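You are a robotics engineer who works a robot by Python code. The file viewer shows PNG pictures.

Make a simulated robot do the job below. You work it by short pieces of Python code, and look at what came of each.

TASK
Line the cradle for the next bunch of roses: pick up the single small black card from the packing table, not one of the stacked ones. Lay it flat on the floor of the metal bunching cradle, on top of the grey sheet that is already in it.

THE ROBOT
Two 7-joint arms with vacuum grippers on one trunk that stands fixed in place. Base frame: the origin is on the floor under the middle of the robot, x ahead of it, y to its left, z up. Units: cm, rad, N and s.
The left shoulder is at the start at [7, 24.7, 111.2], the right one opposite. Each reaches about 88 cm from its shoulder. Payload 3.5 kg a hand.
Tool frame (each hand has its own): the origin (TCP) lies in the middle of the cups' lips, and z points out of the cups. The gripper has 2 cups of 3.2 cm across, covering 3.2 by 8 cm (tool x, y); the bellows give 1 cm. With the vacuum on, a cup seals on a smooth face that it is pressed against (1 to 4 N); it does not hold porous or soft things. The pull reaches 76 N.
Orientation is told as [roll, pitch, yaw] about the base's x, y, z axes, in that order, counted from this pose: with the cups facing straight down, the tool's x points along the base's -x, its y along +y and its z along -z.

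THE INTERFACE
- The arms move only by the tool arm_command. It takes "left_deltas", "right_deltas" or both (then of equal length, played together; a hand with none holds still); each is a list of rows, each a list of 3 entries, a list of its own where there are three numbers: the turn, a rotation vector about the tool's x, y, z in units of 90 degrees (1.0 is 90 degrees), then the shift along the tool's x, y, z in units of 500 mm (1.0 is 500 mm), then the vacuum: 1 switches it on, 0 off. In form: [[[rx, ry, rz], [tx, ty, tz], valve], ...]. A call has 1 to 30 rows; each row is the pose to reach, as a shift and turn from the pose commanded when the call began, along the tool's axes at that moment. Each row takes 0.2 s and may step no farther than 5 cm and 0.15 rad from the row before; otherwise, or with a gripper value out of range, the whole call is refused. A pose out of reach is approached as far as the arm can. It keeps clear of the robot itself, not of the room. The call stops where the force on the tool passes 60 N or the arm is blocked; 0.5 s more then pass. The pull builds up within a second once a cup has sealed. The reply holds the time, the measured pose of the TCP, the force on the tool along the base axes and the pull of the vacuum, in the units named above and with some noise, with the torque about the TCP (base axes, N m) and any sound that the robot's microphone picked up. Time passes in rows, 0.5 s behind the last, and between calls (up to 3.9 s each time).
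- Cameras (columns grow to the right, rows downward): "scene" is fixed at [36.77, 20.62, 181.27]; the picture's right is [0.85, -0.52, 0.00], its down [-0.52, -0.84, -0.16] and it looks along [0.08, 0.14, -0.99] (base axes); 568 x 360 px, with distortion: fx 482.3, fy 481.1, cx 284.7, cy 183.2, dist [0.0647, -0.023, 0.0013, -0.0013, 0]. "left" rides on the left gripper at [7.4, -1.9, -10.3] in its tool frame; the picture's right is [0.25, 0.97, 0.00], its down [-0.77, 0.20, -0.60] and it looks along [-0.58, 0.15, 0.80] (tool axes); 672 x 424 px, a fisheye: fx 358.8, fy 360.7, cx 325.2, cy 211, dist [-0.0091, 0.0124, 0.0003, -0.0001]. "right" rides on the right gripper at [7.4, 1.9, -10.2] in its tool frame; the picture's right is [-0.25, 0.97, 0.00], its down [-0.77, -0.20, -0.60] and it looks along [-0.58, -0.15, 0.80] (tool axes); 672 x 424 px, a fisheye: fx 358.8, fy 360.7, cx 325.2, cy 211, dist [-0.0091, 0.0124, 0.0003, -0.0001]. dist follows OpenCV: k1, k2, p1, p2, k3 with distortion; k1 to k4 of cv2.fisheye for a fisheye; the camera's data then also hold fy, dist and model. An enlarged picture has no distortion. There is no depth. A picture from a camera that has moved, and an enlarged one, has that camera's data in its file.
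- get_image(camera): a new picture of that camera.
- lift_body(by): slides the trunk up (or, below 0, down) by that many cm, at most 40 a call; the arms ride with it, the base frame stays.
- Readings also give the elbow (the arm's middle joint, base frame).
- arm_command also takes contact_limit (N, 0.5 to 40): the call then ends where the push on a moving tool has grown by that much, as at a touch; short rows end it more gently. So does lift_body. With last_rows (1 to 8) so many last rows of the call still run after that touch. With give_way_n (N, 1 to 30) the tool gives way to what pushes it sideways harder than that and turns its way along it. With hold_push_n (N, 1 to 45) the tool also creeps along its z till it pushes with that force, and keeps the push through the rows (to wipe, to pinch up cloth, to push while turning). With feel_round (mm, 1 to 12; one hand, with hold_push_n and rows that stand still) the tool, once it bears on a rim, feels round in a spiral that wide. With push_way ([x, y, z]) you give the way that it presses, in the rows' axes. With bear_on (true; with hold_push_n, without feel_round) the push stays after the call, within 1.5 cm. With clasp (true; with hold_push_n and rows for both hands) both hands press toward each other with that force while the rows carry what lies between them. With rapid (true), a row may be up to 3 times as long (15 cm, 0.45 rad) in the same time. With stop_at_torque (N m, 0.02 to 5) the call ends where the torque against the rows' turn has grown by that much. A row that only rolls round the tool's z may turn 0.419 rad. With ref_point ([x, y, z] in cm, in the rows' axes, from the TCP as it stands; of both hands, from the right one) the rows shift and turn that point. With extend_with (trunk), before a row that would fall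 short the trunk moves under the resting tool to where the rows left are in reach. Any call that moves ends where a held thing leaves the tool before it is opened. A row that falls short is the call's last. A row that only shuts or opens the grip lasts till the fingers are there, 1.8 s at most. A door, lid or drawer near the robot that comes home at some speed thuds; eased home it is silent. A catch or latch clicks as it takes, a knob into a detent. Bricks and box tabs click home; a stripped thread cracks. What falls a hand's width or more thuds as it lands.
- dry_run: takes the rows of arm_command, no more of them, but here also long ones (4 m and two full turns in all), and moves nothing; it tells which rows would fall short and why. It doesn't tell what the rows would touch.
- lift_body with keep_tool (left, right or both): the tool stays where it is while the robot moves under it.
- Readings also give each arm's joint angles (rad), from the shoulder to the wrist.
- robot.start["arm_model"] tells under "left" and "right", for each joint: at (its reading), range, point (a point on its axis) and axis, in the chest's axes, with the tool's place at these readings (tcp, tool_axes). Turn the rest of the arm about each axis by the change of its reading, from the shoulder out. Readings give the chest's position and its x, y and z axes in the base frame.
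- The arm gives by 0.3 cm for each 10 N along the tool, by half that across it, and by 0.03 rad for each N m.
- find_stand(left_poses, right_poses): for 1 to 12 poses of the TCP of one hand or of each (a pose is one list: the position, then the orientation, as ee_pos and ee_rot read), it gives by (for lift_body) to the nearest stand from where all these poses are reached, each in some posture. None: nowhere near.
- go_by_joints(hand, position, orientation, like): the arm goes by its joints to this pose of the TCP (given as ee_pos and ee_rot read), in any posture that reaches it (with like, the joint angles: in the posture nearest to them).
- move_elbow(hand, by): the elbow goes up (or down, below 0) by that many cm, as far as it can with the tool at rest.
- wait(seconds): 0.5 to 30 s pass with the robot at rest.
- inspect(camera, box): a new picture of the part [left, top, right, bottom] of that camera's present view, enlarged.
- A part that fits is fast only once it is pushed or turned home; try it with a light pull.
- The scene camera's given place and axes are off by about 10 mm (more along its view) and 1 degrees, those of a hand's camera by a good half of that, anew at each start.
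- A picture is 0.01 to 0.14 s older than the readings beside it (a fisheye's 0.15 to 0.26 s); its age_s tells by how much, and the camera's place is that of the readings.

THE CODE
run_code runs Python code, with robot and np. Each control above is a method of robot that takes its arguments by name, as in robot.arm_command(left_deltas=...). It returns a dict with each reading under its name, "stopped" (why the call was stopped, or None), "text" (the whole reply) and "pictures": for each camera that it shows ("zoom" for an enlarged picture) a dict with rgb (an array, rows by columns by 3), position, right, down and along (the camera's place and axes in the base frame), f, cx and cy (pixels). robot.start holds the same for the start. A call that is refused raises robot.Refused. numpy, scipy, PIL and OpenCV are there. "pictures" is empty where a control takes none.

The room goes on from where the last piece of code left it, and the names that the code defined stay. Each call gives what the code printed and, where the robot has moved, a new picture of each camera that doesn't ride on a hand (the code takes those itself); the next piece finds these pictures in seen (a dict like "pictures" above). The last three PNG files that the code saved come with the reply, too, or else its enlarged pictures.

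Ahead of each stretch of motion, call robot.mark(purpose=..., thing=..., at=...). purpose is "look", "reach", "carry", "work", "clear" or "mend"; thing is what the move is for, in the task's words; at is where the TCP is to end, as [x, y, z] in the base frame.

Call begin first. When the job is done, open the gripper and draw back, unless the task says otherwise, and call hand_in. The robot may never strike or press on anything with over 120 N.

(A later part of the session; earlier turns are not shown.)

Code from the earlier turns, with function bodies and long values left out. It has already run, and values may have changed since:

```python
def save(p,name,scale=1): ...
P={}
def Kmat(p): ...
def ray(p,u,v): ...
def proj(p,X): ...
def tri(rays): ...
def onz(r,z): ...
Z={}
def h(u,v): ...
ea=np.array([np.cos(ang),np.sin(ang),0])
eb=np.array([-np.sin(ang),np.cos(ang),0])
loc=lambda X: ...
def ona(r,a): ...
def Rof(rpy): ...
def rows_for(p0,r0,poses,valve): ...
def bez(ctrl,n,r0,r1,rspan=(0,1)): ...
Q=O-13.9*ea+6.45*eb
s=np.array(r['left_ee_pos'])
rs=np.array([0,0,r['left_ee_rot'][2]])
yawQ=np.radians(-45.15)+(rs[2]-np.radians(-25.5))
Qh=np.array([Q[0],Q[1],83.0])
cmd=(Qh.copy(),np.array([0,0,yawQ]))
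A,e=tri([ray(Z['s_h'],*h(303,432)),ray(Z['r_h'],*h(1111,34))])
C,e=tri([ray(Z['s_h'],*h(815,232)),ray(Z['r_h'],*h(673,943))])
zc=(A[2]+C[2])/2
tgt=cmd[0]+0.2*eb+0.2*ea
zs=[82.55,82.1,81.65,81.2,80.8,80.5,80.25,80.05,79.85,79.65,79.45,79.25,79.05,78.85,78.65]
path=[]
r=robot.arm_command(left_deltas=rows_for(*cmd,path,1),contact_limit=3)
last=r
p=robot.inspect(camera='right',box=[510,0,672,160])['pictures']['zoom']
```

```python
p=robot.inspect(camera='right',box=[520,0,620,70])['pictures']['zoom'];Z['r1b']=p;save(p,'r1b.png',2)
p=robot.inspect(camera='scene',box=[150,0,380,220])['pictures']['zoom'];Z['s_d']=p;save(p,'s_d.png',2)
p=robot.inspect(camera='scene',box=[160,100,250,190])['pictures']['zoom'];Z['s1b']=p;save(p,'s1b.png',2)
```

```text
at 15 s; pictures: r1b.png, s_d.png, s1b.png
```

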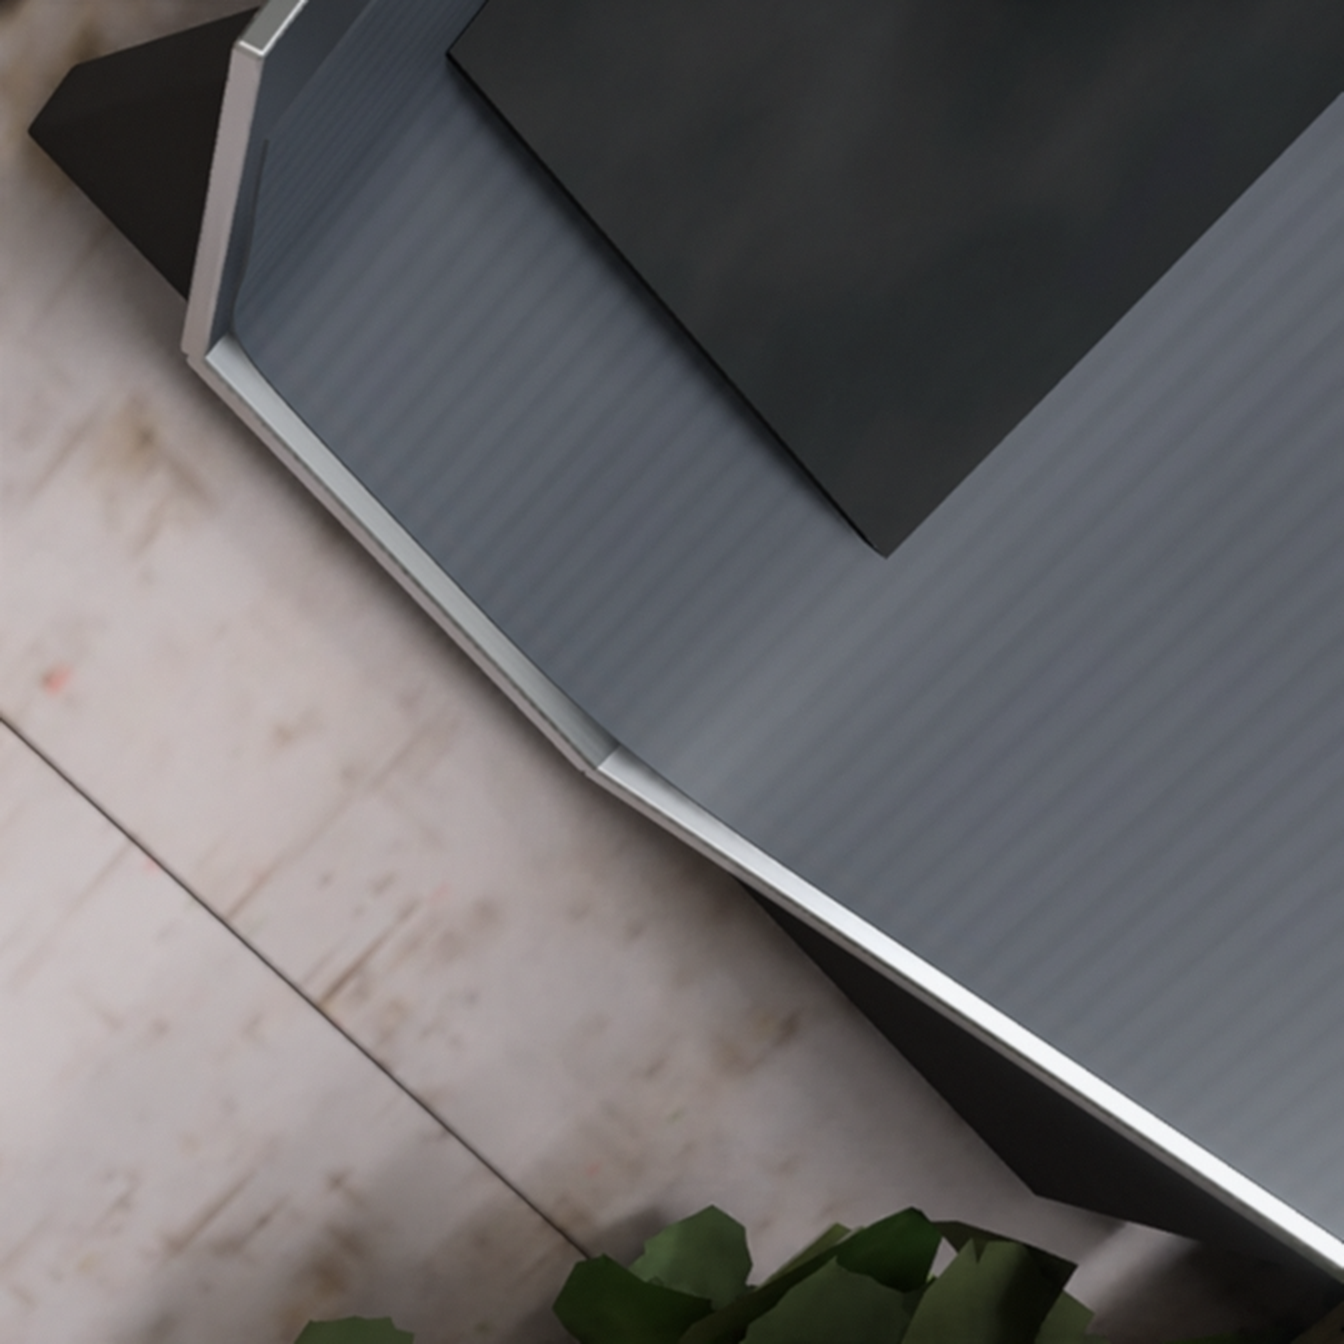

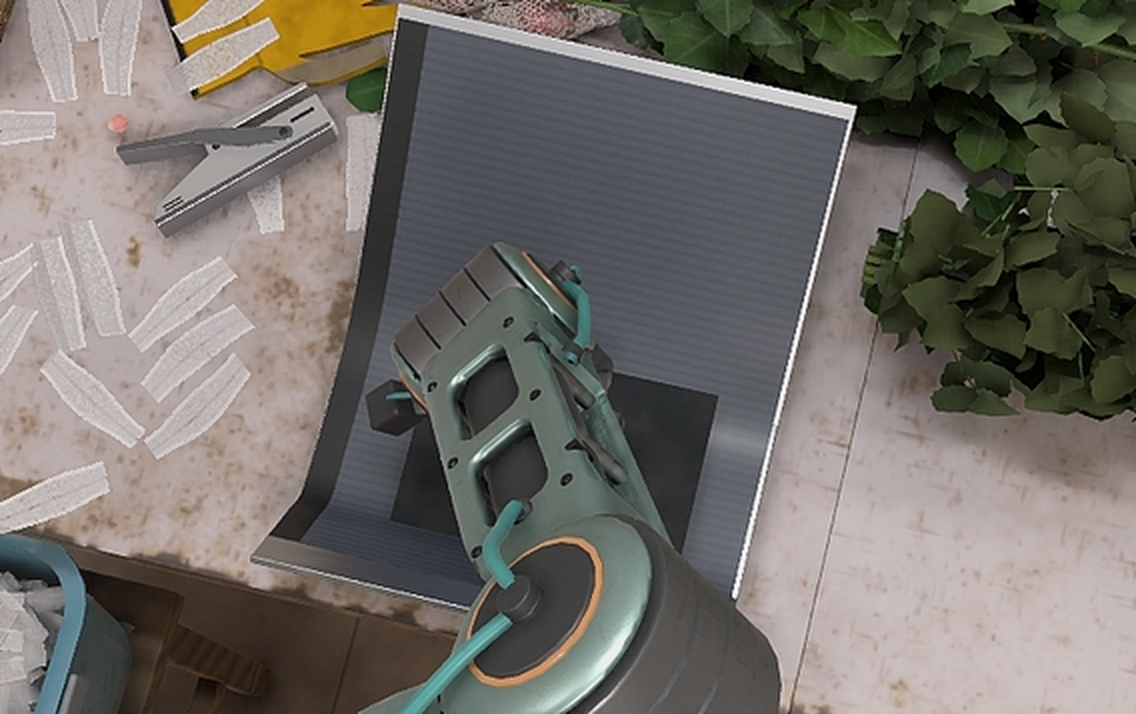

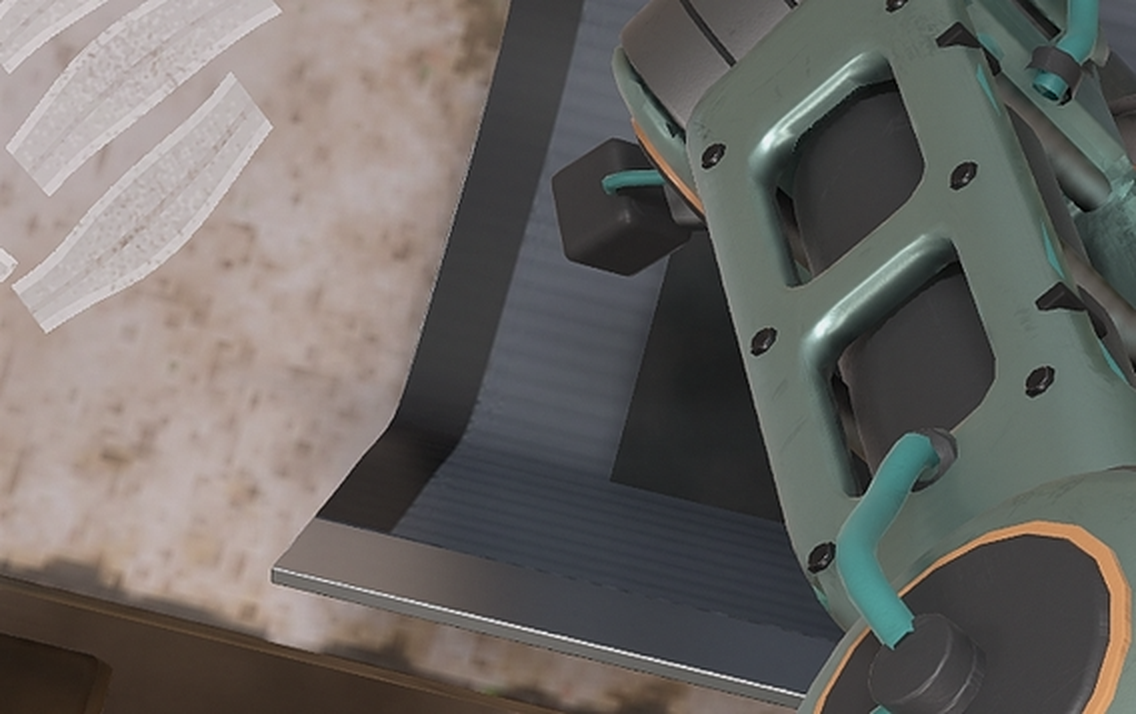

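```python
s=np.array(last['left_ee_pos']);rs=np.array([0,0,last['left_ee_rot'][2]])
end=np.array([35.,54.,107.])
robot.mark(purpose='clear',thing='single small black card',at=end.tolist())
path=bez([s,[s[0],s[1],93],[s[0]-2,s[1]+1.5,101],end],14,rs,rs)
rows=rows_for(s,rs,path,0)
d=robot.dry_run(left_deltas=rows)['text'];print(d)
r=robot.arm_command(left_deltas=[[[0,0,0],[0,0,0],0]]*2);print(r['text'][:200])
if r['left_pull']<1 and 'every row is in reach' in d:
    r=robot.arm_command(left_deltas=rows);print(r['text'])
last=r
p=robot.get_image(camera='left')['pictures']['left'];P['l_e']=p;save(p,'l_e.png',2)
p=robot.inspect(camera='right',box=[510,0,672,160])['pictures']['zoom'];Z['r_e']=p;save(p,'r_e.png',2)
p=robot.inspect(camera='scene',box=[160,70,360,215])['pictures']['zoom'];Z['s_e']=p;save(p,'s_e.png',2)
```

```text
every row is in reach
time: 15.5
left_ee_pos: [46.6, 45.25, 80.13]
left_ee_rot: [-0.002, -0.001, -0.783]
left_wrist_force: [0.4, -0.9, -0.5]
left_mean force: [0.25, 0.72, 0.11]
left_torque: [0.01, 0.06, 0.03]
left_pull: 0.
time: 18.7
left_ee_pos: [34.86, 54.17, 106.82]
left_ee_rot: [-0.002, -0.003, -0.783]
left_wrist_force: [0.1, 0.7, 0.5]
left_torque: [-0.01, -0.02, 0.0]
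left_pull: 0.1
left_joint angles: [2.529, -0.01, -1.309, 1.941, -0.922, -0.792, -1.286]
left_elbow: [28.3, 27.15, 139.82]
right_ee_pos: [54.23, 1.36, 117.26]
right_ee_rot: [0.0, 0.0, 0.001]
right_wrist_force: [0.3, -0.9, -0.5]
right_torque: [0.01, 0.02, -0.02]
right_pull: 0.1
right_joint angles: [2.585, -0.241, 0.684, 1.147, 0.859, -1.337, -0.145]
right_elbow: [27.41, -14.13, 139.11]
left joints allow a turn about the tool's z of: [1.745, -4.538]
trunk travel left (down, up): [-60.8, 23.2]
chest position: [0.09, 0.01, 111.21]
chest axes: [[1.0, 0.0, -0.0002], [0.0, 1.0, -0.0002], [0.0002, 0.0002, 1.0]]
at 19 s; pictures: scene, l_e.png, r_e.png, s_e.png
```

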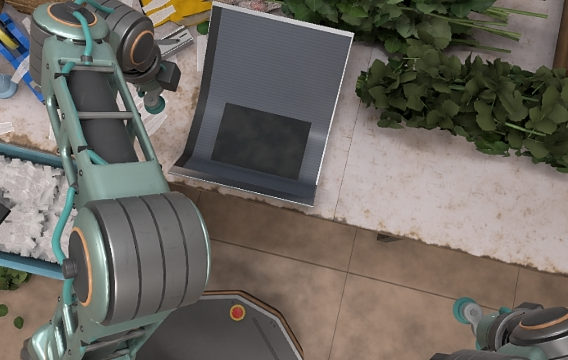

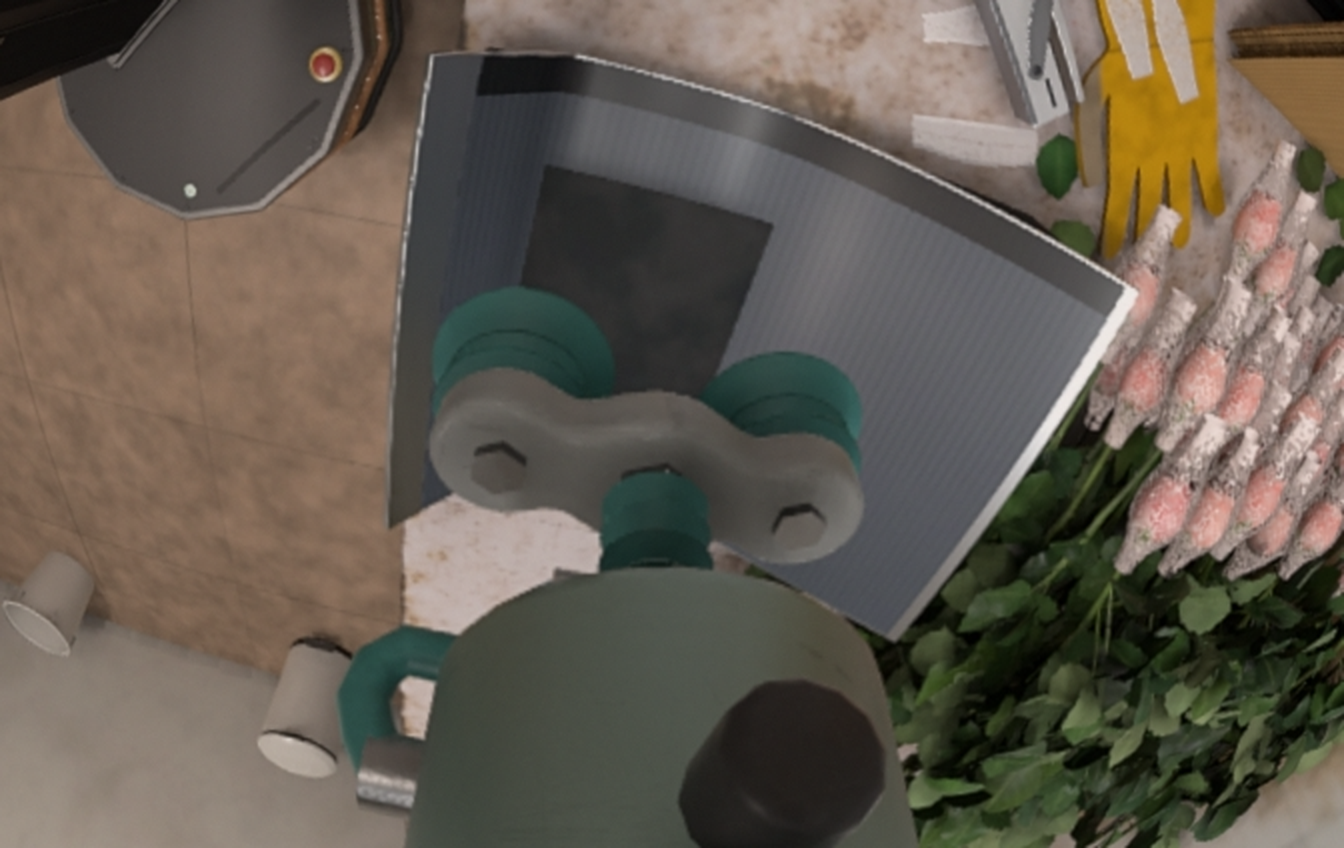

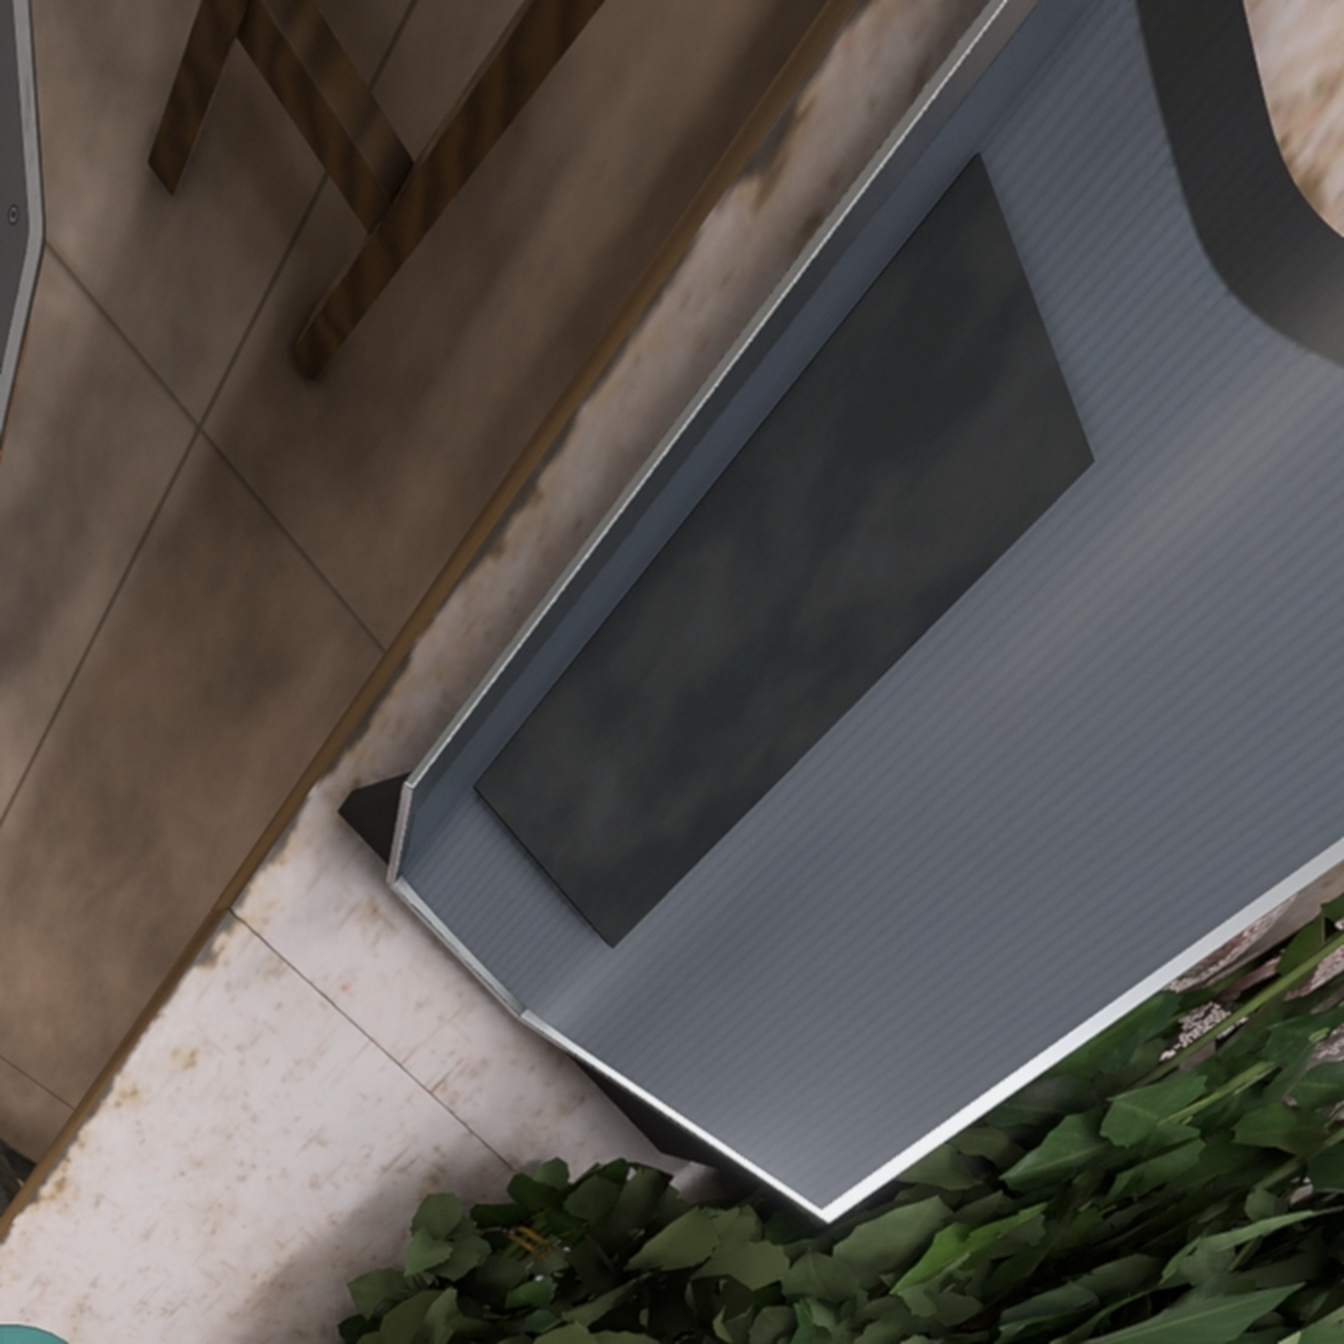

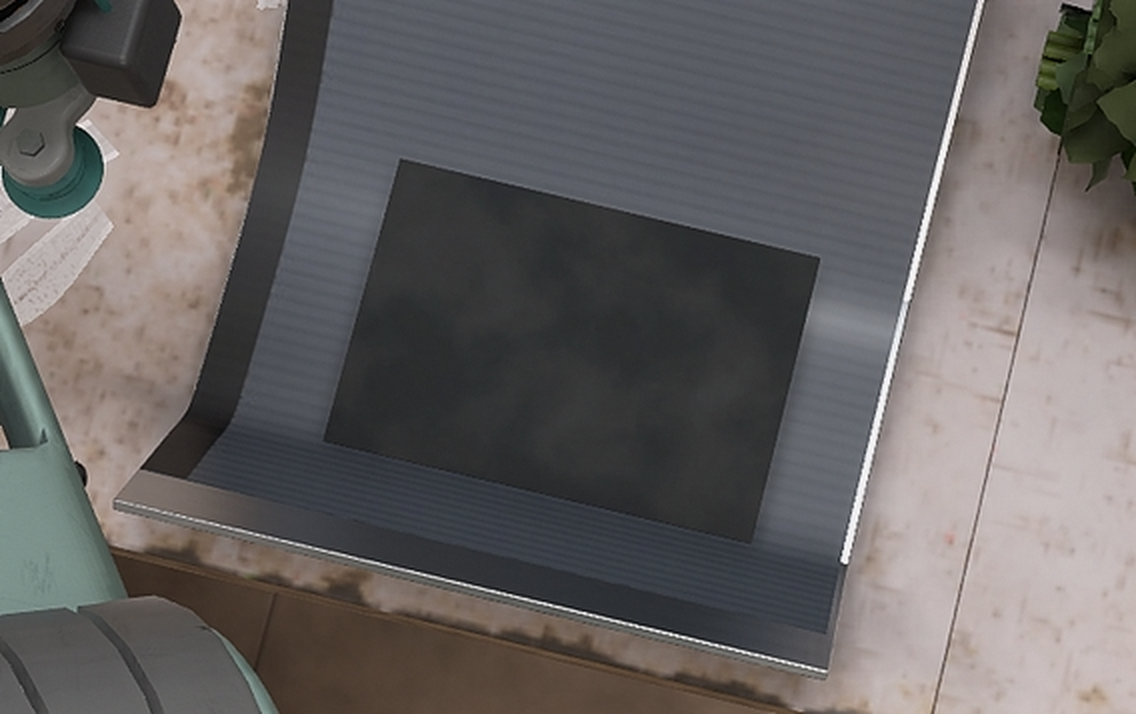

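```python
for n,a,b in [('A',(323,441),(979,152)),('B',(400,159),(1095,461)),('C',(820,258),(613,948)),('D',(751,543),(474,788))]:
    X,e=tri([ray(Z['s_e'],*h(*a)),ray(Z['r_e'],*h(*b))]);print(n,loc(X).round(2),e)
```

```text
A [-23.6   -0.14  79.53] [0.13, 0.13]
B [-23.53  13.03  79.63] [0.13, 0.13]
C [-4.29 12.92 79.71] [0.14, 0.14]
D [-4.32 -0.13 79.51] [0.19, 0.19]
at 19 s; pictures: none, as the robot has not moved
```

Request:
hand_in()

```text
Handed in.
```

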